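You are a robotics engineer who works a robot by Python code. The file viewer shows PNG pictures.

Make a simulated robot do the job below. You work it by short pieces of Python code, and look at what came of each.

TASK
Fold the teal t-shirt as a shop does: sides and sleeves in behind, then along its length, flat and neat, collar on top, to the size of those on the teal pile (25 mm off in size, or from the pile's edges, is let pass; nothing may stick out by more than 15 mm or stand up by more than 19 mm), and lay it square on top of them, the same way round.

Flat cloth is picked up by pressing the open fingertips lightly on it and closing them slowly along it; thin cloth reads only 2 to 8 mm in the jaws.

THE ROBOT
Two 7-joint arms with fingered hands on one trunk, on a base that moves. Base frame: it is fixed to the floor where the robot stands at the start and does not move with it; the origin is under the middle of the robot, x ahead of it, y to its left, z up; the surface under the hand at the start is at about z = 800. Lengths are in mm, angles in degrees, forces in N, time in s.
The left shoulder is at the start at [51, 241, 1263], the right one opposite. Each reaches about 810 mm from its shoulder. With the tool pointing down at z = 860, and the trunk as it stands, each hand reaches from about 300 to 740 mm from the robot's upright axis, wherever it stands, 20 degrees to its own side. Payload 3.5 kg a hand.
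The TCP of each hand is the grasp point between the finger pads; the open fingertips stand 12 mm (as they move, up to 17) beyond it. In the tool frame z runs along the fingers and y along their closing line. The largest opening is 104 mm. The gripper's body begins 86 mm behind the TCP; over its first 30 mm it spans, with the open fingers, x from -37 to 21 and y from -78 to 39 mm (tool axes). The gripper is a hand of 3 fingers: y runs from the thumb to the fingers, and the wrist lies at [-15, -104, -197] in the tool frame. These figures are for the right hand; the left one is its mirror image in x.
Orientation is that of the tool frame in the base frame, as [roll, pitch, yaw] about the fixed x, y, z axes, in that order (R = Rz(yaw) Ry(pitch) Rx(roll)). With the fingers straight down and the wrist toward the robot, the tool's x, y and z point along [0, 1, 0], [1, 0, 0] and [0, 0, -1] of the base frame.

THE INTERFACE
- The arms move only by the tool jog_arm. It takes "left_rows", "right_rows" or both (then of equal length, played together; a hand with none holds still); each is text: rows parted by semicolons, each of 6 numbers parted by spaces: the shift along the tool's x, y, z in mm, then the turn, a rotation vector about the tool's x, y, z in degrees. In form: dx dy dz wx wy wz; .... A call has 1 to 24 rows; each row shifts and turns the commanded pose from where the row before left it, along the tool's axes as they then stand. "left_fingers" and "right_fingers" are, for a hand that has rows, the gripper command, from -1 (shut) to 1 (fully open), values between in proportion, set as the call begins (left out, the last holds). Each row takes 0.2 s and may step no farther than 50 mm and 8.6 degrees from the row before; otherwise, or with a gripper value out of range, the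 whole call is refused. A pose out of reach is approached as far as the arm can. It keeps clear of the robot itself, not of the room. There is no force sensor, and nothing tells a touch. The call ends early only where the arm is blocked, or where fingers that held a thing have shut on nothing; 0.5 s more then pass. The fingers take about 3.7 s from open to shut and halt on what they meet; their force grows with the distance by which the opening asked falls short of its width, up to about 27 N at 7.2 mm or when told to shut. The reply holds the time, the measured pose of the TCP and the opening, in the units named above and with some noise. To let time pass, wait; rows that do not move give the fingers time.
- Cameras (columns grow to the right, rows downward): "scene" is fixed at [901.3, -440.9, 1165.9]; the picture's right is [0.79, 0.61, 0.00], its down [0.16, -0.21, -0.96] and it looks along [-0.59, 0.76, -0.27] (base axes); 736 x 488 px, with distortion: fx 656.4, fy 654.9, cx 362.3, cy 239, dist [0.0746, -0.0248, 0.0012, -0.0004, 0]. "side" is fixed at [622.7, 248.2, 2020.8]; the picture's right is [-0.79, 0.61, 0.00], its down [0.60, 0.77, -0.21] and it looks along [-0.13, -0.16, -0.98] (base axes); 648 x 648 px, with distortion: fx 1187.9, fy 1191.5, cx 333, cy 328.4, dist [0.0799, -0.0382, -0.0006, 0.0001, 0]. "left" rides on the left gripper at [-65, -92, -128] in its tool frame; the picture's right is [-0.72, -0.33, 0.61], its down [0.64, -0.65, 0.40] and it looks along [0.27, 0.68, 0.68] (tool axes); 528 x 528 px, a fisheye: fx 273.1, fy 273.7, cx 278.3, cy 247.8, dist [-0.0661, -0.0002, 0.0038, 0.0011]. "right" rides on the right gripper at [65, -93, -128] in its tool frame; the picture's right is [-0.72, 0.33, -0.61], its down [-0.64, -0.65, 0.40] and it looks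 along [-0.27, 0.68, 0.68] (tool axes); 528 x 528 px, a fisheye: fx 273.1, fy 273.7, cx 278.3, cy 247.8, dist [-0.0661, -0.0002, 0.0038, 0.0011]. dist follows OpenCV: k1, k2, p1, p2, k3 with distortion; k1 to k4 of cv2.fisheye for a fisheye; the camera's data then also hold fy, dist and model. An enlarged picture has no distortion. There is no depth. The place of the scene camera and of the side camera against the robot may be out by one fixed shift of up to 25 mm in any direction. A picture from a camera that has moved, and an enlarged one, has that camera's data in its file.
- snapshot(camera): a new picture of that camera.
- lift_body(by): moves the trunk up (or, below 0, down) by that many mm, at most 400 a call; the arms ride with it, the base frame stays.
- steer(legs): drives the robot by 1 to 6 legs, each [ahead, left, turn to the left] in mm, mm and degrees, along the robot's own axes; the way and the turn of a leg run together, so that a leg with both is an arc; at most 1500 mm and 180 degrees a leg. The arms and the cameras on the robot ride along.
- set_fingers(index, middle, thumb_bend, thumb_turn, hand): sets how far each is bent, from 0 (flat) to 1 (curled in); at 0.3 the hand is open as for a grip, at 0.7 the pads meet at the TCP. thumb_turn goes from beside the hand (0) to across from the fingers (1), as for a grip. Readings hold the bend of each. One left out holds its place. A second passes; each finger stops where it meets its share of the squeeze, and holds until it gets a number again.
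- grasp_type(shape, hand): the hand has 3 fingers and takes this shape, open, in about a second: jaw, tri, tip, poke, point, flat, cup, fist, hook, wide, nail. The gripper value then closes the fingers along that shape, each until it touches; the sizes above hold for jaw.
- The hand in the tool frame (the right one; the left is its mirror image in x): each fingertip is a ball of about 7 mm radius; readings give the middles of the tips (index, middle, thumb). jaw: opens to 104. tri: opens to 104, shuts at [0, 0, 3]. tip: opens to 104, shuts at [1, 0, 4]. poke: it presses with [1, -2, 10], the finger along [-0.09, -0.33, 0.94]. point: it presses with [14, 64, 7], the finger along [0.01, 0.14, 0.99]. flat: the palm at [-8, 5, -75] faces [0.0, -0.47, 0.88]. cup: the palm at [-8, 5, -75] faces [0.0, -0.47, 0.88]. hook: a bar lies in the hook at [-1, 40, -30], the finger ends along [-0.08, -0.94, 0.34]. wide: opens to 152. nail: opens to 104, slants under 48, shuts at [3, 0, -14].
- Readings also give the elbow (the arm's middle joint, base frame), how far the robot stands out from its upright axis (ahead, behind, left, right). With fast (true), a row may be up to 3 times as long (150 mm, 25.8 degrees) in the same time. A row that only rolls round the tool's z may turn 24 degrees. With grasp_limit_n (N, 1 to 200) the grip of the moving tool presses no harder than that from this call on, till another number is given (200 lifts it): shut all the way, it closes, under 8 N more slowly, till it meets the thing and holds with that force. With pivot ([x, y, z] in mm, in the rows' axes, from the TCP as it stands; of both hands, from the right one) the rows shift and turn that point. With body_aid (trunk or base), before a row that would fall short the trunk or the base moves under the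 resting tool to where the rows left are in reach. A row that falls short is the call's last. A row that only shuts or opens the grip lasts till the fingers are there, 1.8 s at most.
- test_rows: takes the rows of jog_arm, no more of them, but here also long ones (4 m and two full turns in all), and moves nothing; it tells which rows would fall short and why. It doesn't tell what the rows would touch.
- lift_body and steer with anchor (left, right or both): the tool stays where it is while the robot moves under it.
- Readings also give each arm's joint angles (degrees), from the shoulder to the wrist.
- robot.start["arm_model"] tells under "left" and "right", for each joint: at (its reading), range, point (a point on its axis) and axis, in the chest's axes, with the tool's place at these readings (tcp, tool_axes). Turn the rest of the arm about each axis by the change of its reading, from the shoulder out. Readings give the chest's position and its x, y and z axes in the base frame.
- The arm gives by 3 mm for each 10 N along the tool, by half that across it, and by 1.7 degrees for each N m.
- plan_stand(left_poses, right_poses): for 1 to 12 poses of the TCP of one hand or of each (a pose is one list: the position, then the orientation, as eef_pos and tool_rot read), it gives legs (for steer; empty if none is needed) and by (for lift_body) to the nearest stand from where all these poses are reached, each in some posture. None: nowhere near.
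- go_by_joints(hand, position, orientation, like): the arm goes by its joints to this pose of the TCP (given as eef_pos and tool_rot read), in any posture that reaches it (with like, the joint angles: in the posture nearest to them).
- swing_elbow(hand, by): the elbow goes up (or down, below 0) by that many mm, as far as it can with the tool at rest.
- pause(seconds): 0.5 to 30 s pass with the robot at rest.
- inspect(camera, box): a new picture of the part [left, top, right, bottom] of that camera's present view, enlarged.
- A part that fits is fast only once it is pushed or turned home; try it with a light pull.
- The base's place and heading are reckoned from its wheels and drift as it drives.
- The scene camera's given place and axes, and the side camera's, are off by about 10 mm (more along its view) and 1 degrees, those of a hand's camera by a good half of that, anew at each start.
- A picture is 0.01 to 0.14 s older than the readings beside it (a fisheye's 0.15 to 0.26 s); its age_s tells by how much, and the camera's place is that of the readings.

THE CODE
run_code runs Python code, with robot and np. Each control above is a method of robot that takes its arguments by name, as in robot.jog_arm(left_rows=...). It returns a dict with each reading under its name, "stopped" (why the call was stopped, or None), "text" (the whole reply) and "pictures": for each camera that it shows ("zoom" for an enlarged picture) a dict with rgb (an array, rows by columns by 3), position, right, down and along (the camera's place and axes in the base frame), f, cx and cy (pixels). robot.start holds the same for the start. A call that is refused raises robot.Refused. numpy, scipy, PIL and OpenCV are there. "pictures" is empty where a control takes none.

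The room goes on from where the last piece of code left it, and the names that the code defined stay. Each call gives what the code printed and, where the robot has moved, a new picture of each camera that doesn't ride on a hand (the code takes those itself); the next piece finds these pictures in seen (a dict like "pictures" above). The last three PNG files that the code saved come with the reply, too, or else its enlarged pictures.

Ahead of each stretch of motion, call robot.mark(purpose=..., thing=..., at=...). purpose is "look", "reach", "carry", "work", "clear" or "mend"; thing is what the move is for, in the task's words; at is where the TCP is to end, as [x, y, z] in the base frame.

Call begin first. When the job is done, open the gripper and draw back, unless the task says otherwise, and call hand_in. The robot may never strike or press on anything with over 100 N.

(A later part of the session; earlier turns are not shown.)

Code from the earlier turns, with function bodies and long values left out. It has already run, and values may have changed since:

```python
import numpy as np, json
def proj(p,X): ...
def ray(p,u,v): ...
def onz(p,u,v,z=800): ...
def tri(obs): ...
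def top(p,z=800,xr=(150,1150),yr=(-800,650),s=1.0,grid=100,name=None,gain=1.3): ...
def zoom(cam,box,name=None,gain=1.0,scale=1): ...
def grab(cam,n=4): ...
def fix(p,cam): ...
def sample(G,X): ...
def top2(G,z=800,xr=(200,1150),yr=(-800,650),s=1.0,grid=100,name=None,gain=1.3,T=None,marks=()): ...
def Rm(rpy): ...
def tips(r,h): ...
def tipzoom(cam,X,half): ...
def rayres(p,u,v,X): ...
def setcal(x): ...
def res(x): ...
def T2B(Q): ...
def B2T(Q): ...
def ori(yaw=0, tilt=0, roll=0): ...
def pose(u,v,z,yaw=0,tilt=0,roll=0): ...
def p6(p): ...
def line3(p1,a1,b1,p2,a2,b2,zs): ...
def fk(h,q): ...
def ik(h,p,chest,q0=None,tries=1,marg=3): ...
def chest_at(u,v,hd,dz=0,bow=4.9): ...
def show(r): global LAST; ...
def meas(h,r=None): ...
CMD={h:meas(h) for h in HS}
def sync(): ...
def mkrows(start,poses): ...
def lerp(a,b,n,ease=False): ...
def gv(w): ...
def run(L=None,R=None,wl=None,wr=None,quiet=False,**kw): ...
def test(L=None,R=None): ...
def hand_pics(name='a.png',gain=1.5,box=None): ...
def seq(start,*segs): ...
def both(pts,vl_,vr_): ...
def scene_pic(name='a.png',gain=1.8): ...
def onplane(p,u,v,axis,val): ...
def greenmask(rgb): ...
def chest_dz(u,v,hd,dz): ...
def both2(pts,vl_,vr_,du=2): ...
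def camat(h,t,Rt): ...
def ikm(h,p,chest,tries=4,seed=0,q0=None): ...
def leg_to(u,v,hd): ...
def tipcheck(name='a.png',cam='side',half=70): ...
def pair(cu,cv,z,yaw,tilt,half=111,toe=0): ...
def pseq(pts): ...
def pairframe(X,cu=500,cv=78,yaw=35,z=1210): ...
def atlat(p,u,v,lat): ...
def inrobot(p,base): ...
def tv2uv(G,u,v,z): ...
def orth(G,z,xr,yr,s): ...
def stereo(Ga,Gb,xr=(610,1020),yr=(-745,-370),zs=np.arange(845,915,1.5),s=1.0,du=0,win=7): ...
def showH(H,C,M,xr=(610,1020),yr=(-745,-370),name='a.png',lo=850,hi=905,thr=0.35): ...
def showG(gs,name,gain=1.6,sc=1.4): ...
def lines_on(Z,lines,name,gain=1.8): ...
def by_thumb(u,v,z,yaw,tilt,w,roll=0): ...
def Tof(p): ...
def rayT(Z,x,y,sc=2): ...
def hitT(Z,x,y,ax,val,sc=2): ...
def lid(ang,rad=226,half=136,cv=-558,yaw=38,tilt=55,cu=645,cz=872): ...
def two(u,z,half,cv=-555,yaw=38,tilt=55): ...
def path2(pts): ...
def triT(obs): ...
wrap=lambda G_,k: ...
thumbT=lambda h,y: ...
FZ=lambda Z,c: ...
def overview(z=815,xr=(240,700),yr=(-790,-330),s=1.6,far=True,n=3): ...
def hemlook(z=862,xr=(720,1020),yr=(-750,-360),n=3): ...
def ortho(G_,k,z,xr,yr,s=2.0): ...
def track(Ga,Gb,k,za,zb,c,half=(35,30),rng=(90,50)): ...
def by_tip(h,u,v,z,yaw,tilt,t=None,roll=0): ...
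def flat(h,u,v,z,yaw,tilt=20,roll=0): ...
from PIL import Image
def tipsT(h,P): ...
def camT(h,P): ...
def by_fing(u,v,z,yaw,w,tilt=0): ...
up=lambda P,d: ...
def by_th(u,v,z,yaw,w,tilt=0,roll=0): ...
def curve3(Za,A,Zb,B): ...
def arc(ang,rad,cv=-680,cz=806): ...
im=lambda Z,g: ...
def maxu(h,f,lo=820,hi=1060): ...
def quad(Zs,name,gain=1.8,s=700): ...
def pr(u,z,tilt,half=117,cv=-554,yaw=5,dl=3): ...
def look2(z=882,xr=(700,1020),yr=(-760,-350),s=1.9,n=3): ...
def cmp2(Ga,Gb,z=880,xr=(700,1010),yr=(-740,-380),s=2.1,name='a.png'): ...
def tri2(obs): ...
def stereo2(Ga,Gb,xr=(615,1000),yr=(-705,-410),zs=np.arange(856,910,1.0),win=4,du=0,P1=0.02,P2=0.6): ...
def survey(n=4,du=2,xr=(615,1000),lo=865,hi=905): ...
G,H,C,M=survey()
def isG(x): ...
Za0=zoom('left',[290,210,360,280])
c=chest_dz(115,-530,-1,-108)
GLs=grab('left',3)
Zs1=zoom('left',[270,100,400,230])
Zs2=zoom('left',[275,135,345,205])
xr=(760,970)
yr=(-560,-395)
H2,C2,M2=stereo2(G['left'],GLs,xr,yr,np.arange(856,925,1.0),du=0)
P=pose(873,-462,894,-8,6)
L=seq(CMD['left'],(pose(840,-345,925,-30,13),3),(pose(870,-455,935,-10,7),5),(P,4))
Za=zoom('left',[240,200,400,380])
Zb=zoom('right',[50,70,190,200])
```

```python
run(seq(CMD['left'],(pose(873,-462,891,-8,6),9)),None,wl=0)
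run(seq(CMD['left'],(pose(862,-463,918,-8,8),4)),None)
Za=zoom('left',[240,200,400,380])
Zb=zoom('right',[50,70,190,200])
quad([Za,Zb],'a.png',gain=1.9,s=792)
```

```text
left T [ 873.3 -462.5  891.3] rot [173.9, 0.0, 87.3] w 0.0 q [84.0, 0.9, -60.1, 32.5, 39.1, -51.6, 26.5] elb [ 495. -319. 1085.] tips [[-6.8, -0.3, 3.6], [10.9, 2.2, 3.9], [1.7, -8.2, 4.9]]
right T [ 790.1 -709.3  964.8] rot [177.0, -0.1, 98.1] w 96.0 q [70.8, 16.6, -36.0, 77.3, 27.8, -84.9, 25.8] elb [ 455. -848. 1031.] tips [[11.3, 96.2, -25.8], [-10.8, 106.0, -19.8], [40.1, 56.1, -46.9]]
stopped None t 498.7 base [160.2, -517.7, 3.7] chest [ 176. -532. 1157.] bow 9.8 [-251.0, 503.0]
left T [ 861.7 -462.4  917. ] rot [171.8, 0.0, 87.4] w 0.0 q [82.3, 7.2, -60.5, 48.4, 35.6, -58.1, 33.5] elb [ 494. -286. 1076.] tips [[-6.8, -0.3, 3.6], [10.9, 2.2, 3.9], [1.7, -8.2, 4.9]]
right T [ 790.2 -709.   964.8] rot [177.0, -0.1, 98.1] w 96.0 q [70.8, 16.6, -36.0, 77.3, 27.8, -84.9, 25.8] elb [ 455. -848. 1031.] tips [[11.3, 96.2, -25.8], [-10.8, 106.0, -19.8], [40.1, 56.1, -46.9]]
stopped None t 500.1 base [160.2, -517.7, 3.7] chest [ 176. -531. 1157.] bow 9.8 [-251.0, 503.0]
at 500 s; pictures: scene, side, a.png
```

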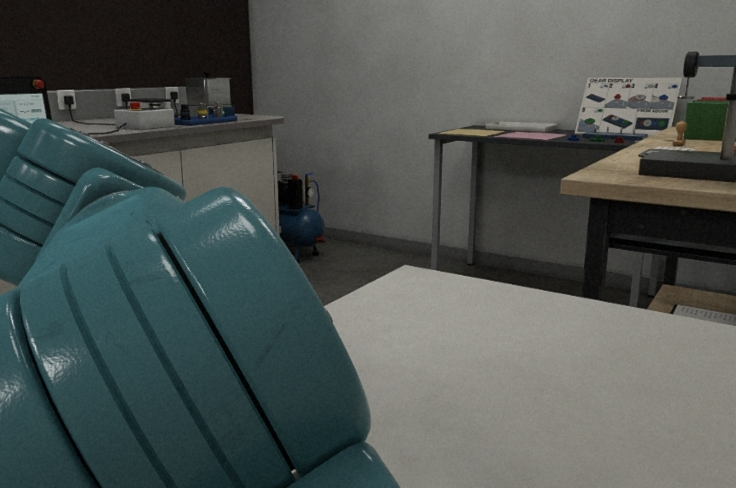

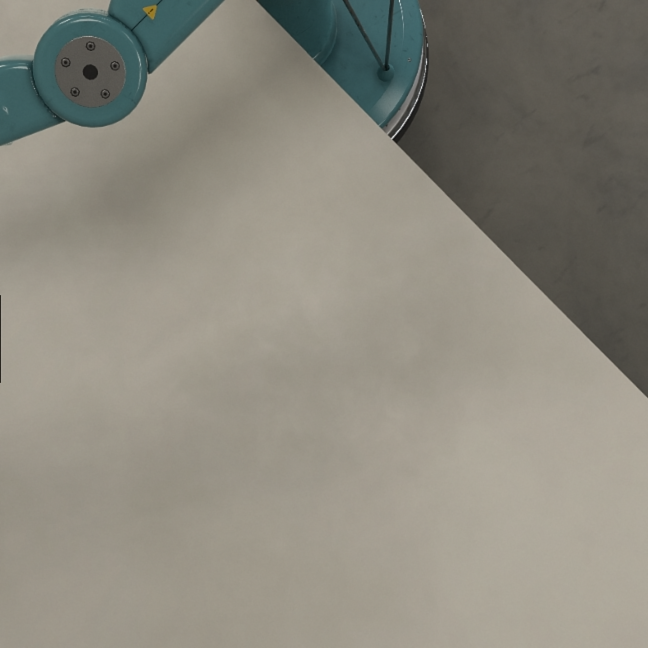

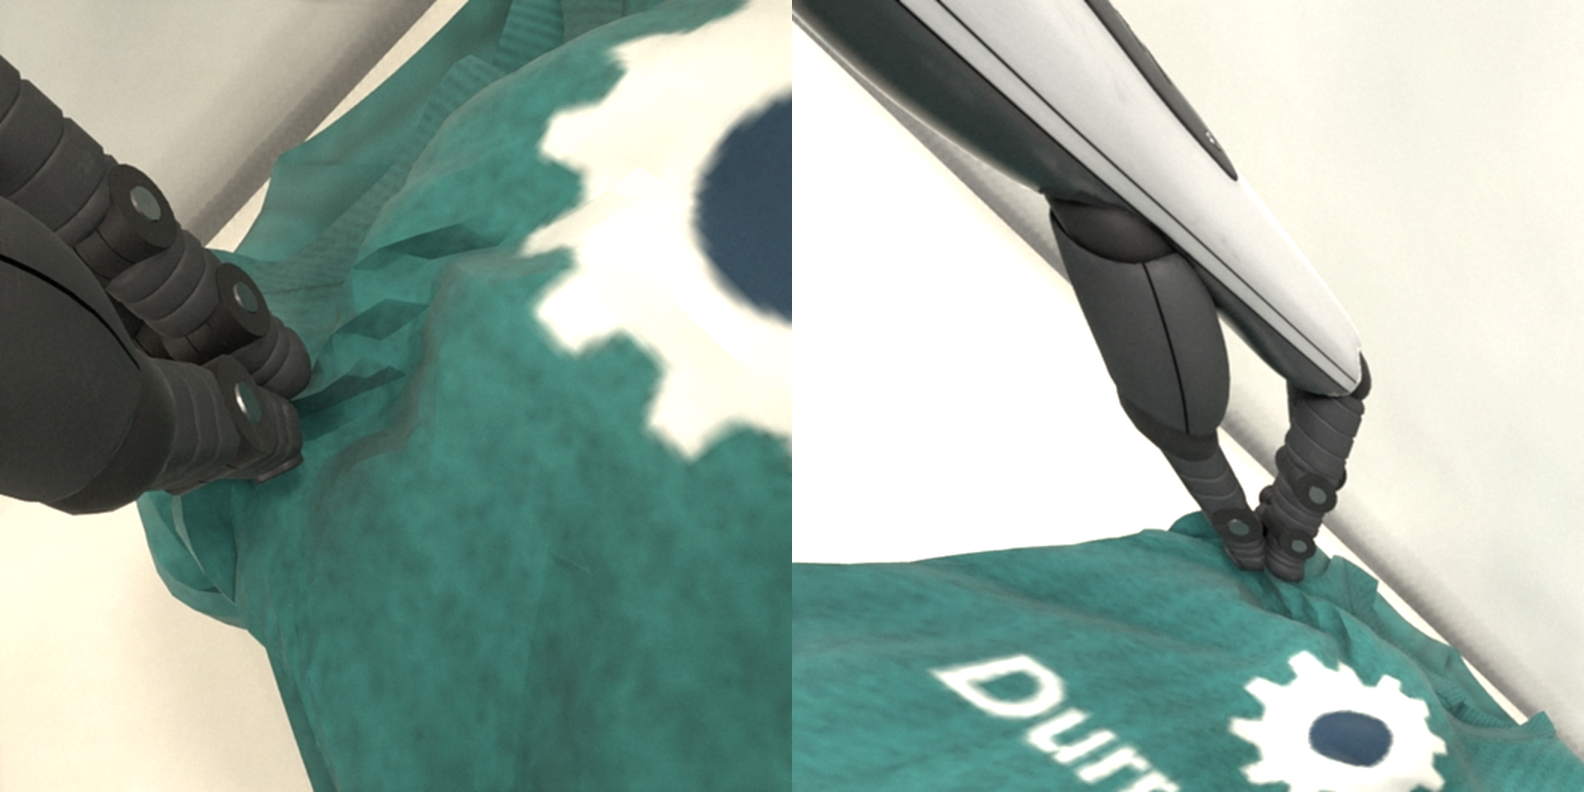

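```python
Za=zoom('left',[270,250,340,320])
Zb=zoom('right',[105,140,165,200])
quad([Za,Zb],'a.png',gain=2.1,s=792)
G={'left':grab('left',3),'right':grab('right',3)}
showG([G],'b.png',gain=1.7,sc=1.5)
```

```text
at 500 s; pictures: a.png, b.png
```

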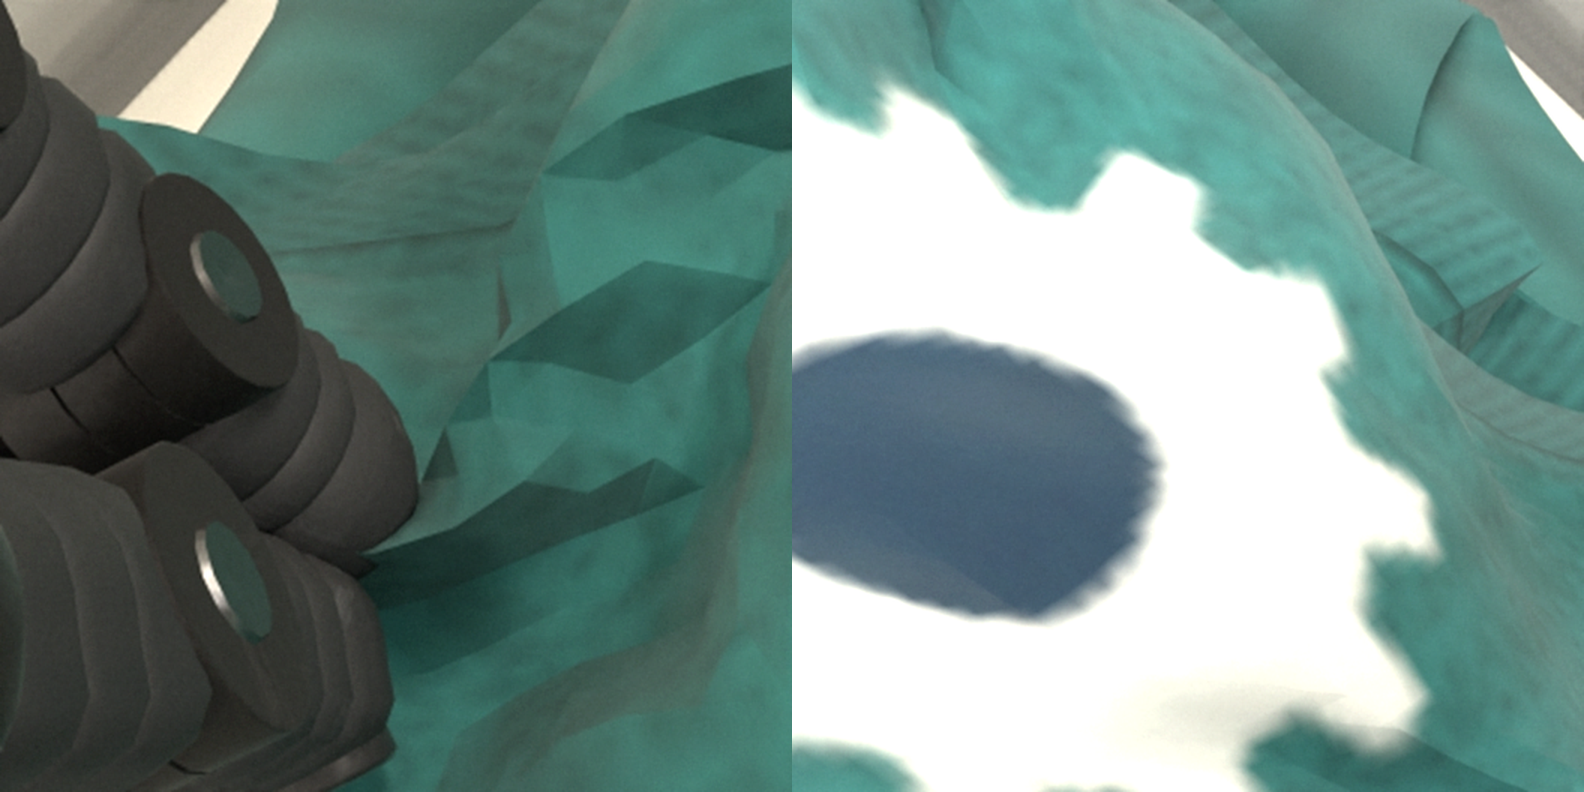

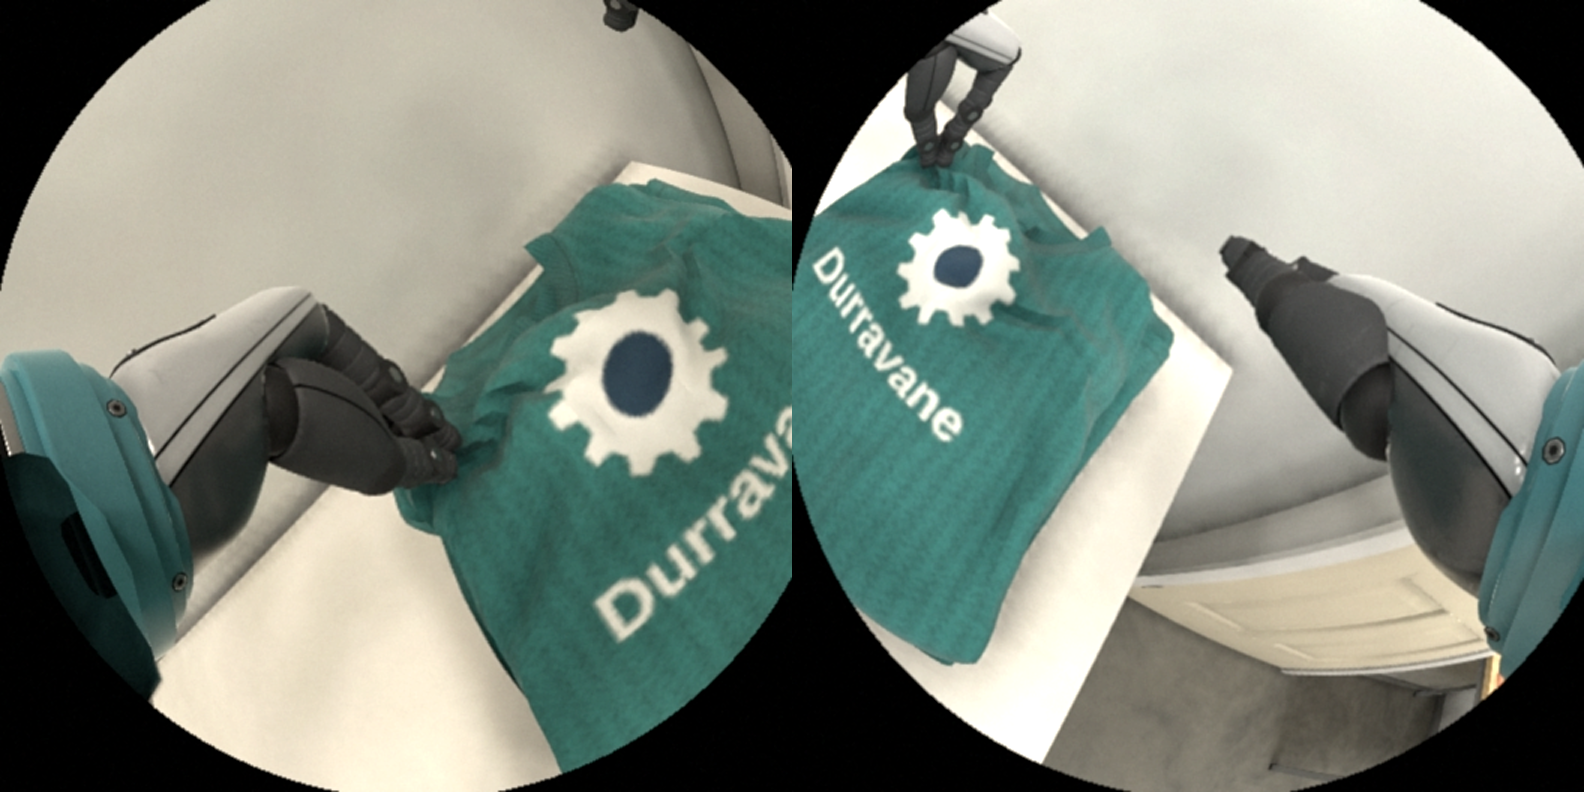

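```python
P=pose(808,-463,926,-8,6)
robot.mark(purpose='mend',thing='teal t-shirt (left shoulder, to open its folded-under end)',at=[float(x) for x in P[0]])
run(seq(CMD['left'],(P,7)),None)
G={'left':grab('left',3),'right':grab('right',3)}
showG([G],'b.png',gain=1.7,sc=1.5)
Za=zoom('left',[210,200,380,380])
Zb=zoom('right',[50,70,190,200])
quad([Za,Zb],'a.png',gain=1.9,s=792)
```

```text
left T [ 808.7 -463.4  925.6] rot [173.8, 0.0, 87.3] w 0.0 q [79.2, 15.5, -62.1, 70.5, 35.0, -69.8, 42.6] elb [ 486. -243. 1061.] tips [[-6.8, -0.3, 3.6], [10.9, 2.2, 3.9], [1.7, -8.2, 4.9]]
right T [ 790.2 -709.3  964.8] rot [177.0, -0.1, 98.1] w 96.0 q [70.9, 16.6, -36.0, 77.3, 27.8, -84.9, 25.8] elb [ 455. -848. 1031.] tips [[11.3, 96.2, -25.8], [-10.8, 106.0, -19.8], [40.1, 56.1, -46.9]]
stopped None t 502.0 base [160.2, -517.7, 3.7] chest [ 176. -531. 1157.] bow 9.8 [-251.0, 503.0]
at 502 s; pictures: scene, side, b.png, a.png
```

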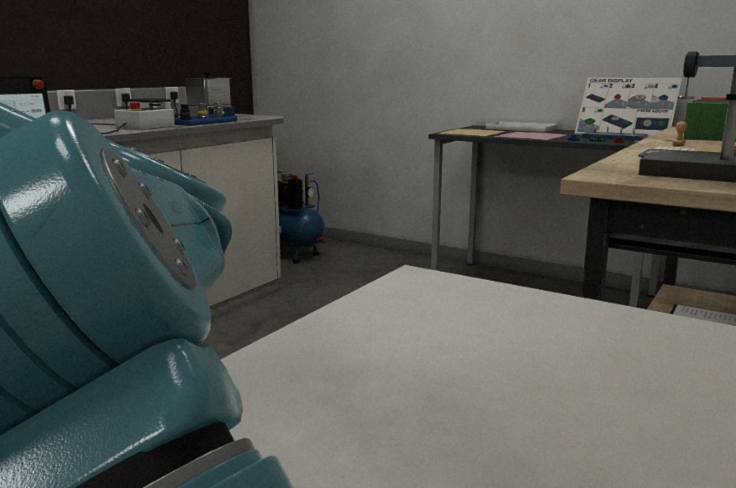

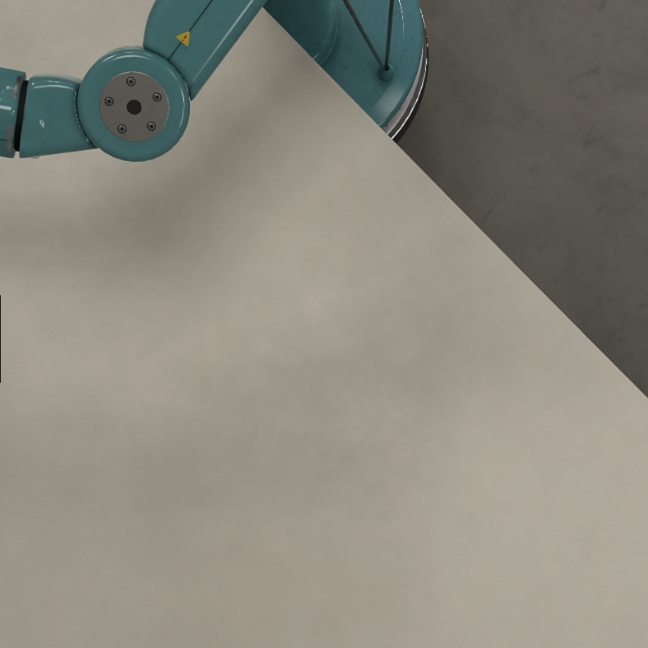

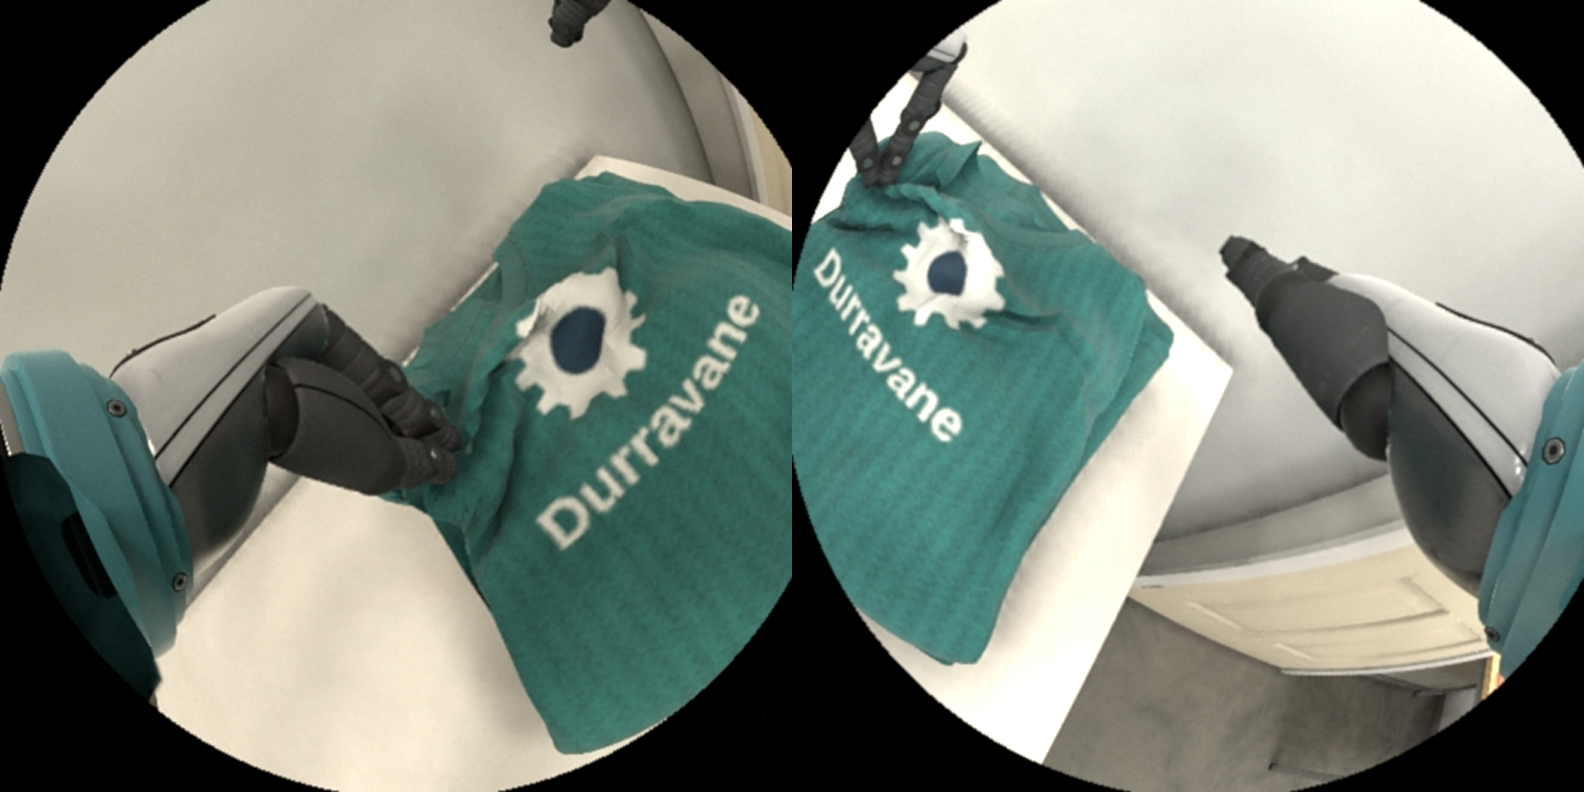

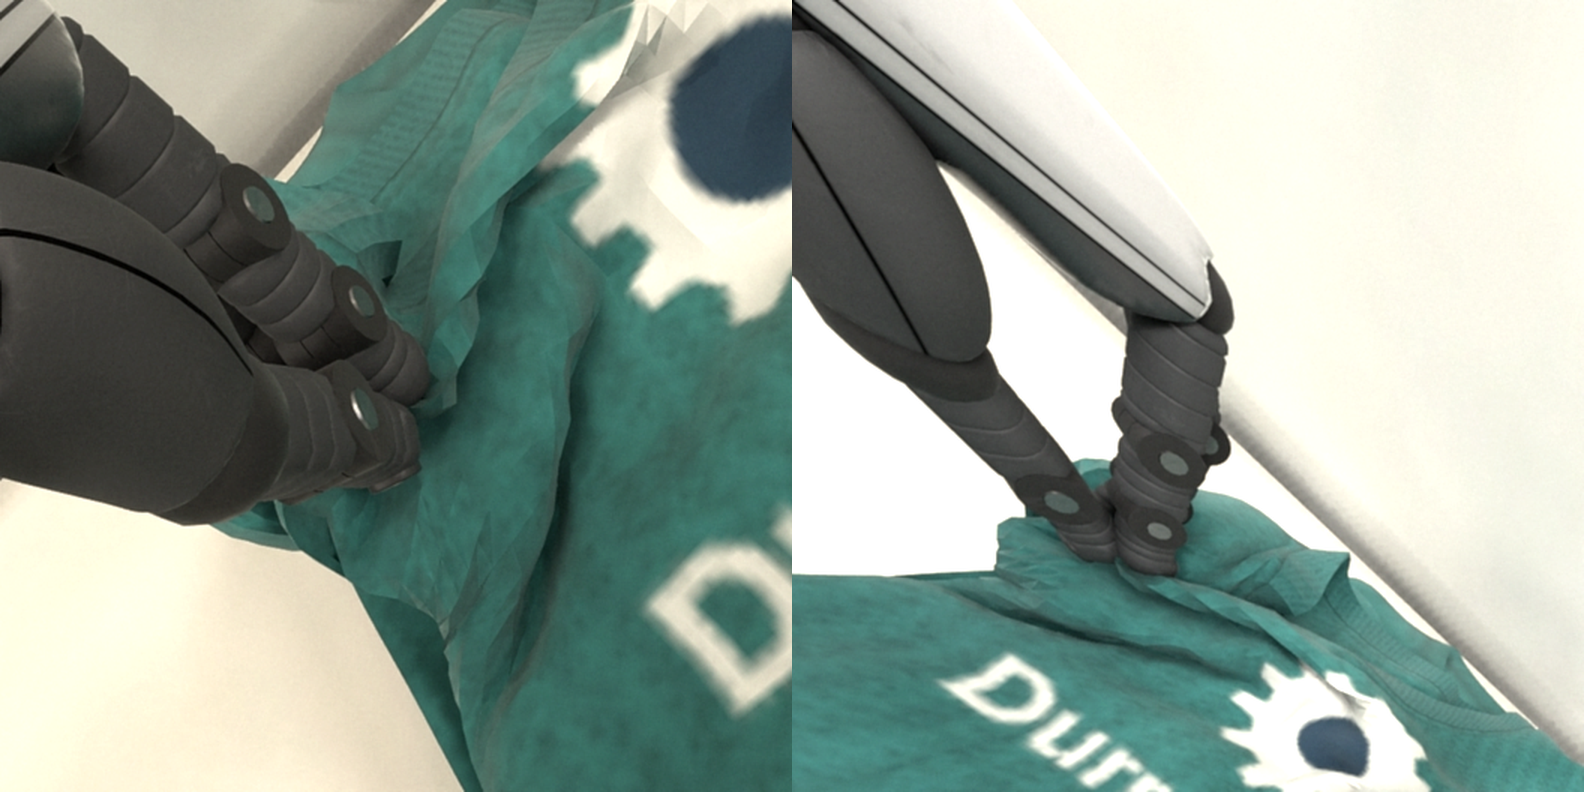

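```python
Image.fromarray(np.hstack([np.array(top2(G[k],z=885,xr=(720,1000),yr=(-700,-370),s=2.4,grid=25,T=T2B,name=None,gain=1.9)) for k in ['left','right']])).save('b.png')
Zb=zoom('right',[35,70,135,150])
Za=zoom('left',[235,290,335,390])
quad([Za,Zb],'a.png',gain=2.1,s=792)
```

```text
at 502 s; pictures: b.png, a.png
```

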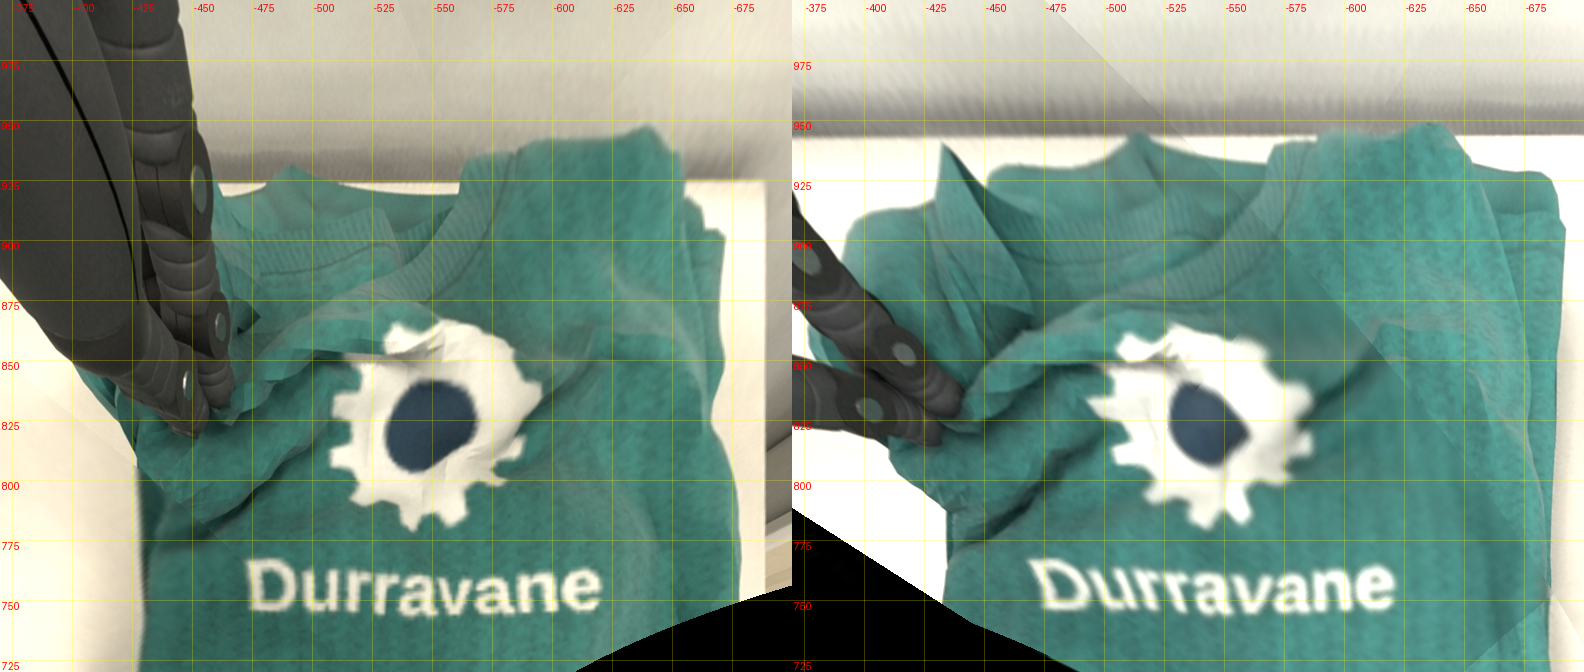

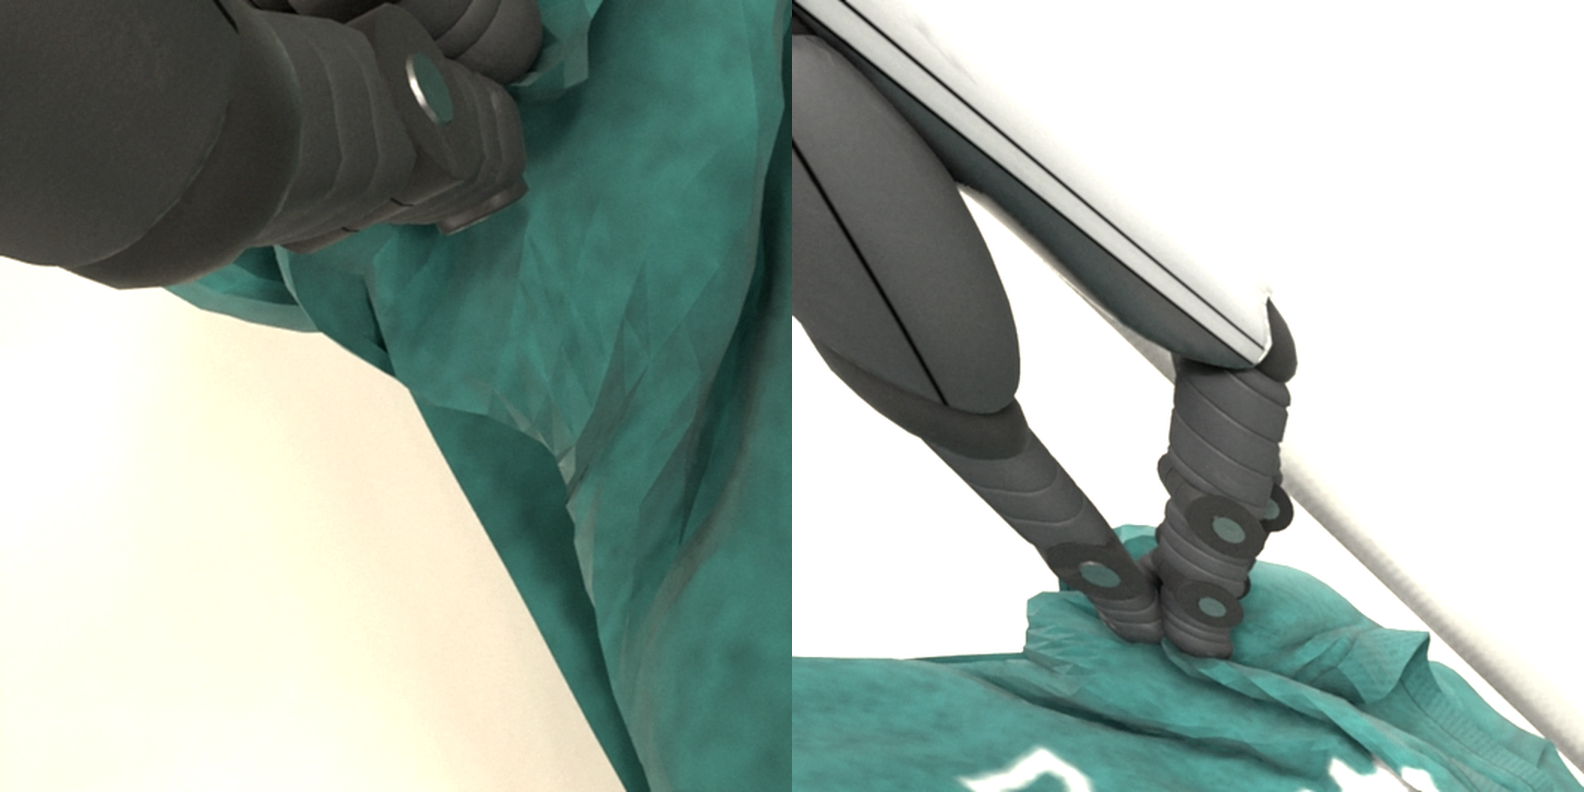

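```python
run(seq(CMD['left'],(pose(805,-468,905,-8,5),3)),None,quiet=True)
run(seq(CMD['left'],(pose(805,-468,907,-8,5),6)),None,wl=30,quiet=True)
P=pose(835,-345,950,-20,6)
robot.mark(purpose='mend',thing='teal t-shirt (left shoulder corner)',at=[float(x) for x in P[0]])
run(seq(CMD['left'],(pose(805,-466,945,-8,5),3),(P,5)),None,wl=40)
G={'left':grab('left',3),'right':grab('right',3)}
showG([G],'c.png',gain=1.7,sc=1.5)
Image.fromarray(np.hstack([np.array(top2(G[k],z=885,xr=(720,1000),yr=(-700,-370),s=2.4,grid=25,T=T2B,name=None,gain=1.9)) for k in ['left','right']])).save('b.png')
Za=zoom('left',[290,150,430,290])
Zb=zoom('right',[35,70,175,190])
quad([Za,Zb],'a.png',gain=2.1,s=792)
```

```text
left T [ 834.8 -345.4  949.5] rot [174.2, 0.2, 75.4] w 40.3 q [80.9, 27.9, -55.2, 64.2, 56.0, -62.1, 10.2] elb [ 473. -178. 1078.] tips [[-6.2, 26.7, 3.9], [10.9, 27.2, 3.8], [0.5, -27.8, 2.5]]
right T [ 790.2 -709.5  964.7] rot [177.0, -0.1, 98.1] w 96.0 q [70.9, 16.6, -36.0, 77.4, 27.9, -85.0, 25.8] elb [ 456. -850. 1031.] tips [[11.3, 96.2, -25.8], [-10.8, 106.0, -19.8], [40.1, 56.1, -46.9]]
stopped None t 507.3 base [160.2, -517.7, 3.7] chest [ 176. -532. 1156.] bow 9.8 [-251.0, 503.0]
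at 507 s; pictures: scene, side, c.png, b.png, a.png
```

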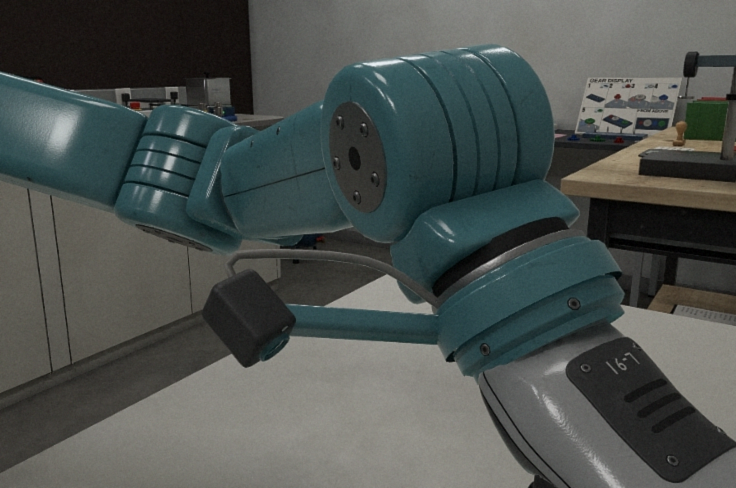

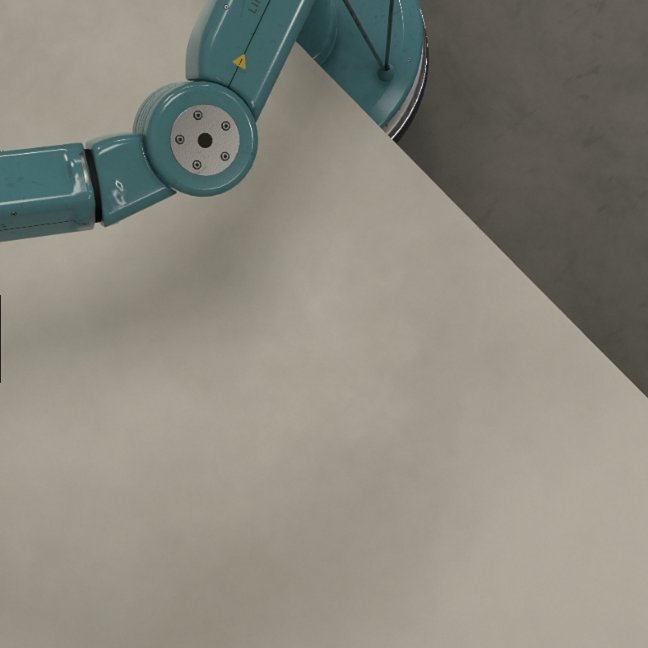

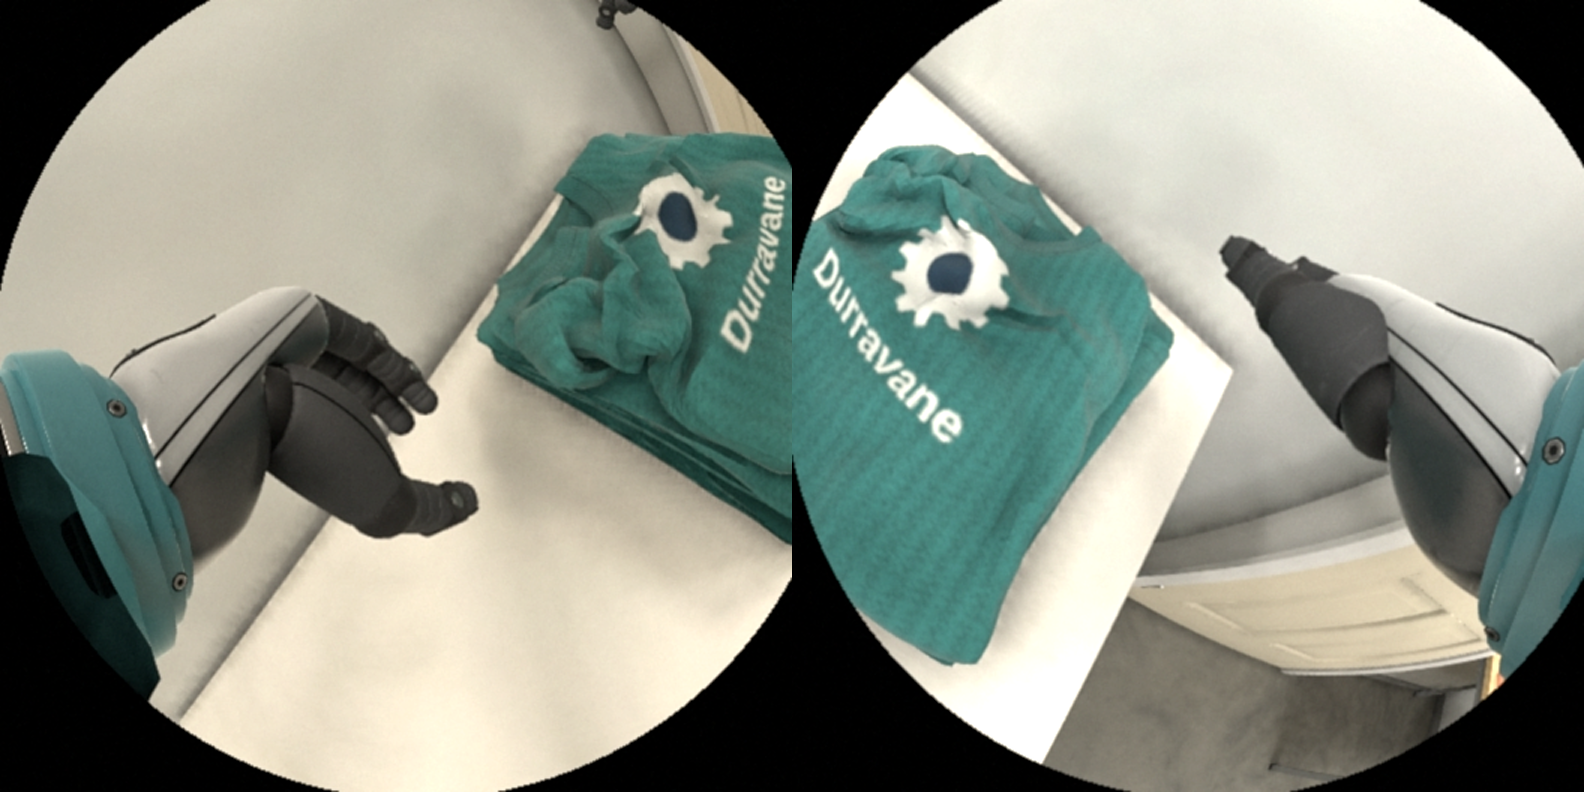

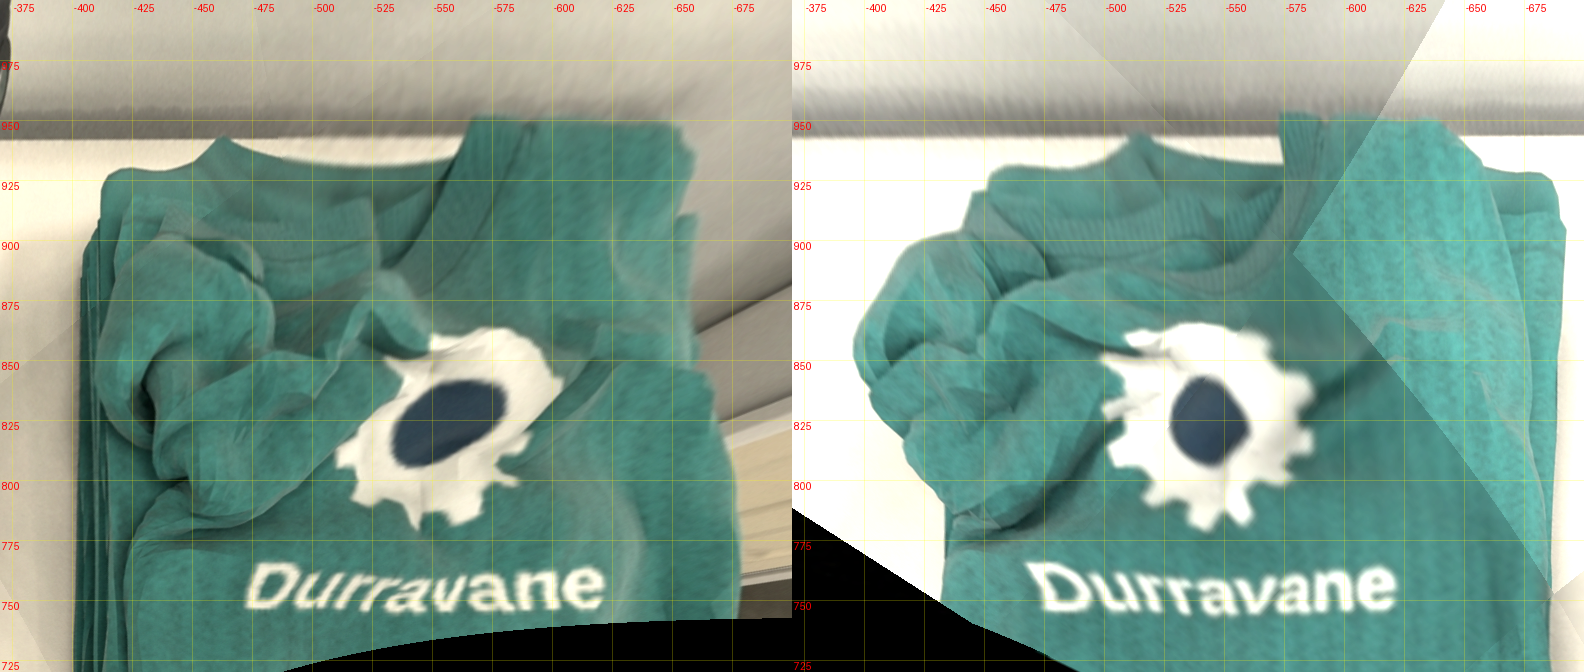

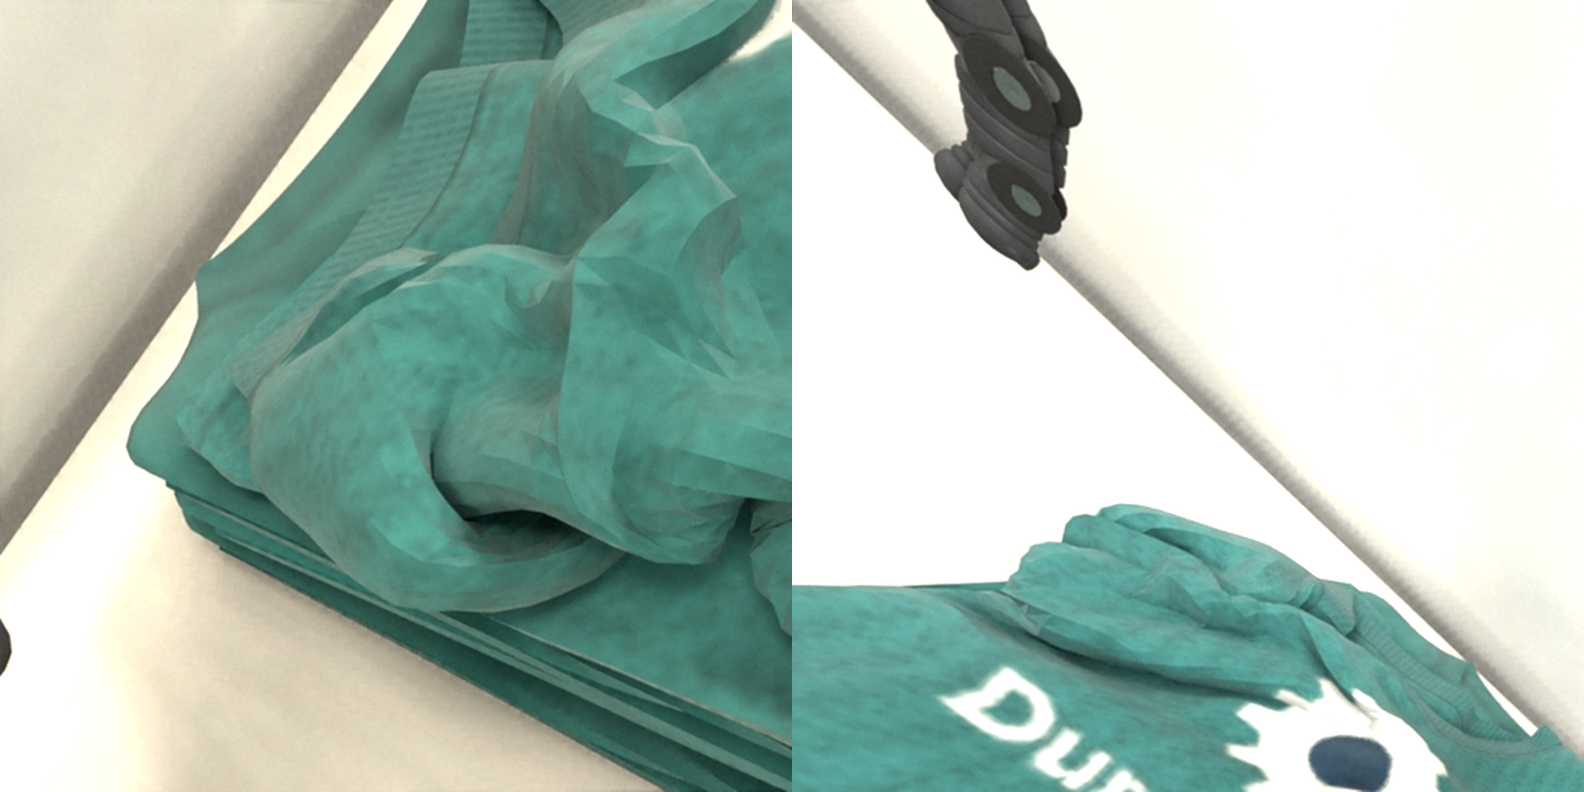

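```python
ZaP=Za; GP=G['left']
def maxu2(h,f,c,lo=840,hi=980):
    for u in range(hi,lo,-5):
        if ikm(h,f(u),c)[0]<0.3: return u
for yaw in [-40,-25,-10,5]:
    print(yaw,[(t,maxu2('left',lambda u:pose(u,-428,885,yaw,t),c)) for t in [15,25,40,50]])
```

```text
-40 [(15, 875), (25, 890), (40, 895), (50, 890)]
-25 [(15, 895), (25, 915), (40, 930), (50, 925)]
-10 [(15, 905), (25, 930), (40, 940), (50, 940)]
5 [(15, 905), (25, 925), (40, 935), (50, 935)]
at 507 s; pictures: none, as the robot has not moved
```

```python
P=pose(850,-410,928,-30,12)
robot.mark(purpose='mend',thing='teal t-shirt (left shoulder corner)',at=[float(x) for x in pose(852,-415,885)[0]])
run(seq(CMD['left'],(P,4)),None,wl=48)
Za=zoom('left',[240,230,400,390])
quad([ZaP,Za],'a.png',gain=2.1,s=792)
GQ=grab('left',3)
Image.fromarray(np.hstack([np.array(top2(g,z=890,xr=(780,940),yr=(-520,-370),s=5,grid=25,T=T2B,name=None,gain=2.1)) for g in [GP,GQ]])).save('b.png')
print(tipsT('left',CMD['left']))
```

```text
left T [ 850.3 -410.2  928. ] rot [168.0, 0.3, 65.1] w 46.8 q [78.4, 20.7, -54.2, 57.4, 59.3, -51.7, -1.7] elb [ 480. -214. 1062.] tips [[-6.4, 31.5, 4.2], [10.5, 31.1, 4.4], [-0.2, -31.6, 2.9]]
right T [ 790.2 -709.1  964.9] rot [177.0, -0.1, 98.1] w 96.0 q [70.9, 16.6, -36.0, 77.4, 27.9, -85.0, 25.8] elb [ 456. -849. 1031.] tips [[11.3, 96.2, -25.8], [-10.8, 106.0, -19.8], [40.1, 56.1, -46.9]]
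stopped None t 508.7 base [160.1, -517.7, 3.7] chest [ 176. -531. 1156.] bow 9.8 [-251.0, 503.0]
[[ 874. -431.  930.]
 [ 882. -417.  930.]
 [ 824. -395.  919.]]
at 509 s; pictures: scene, side, a.png, b.png
```

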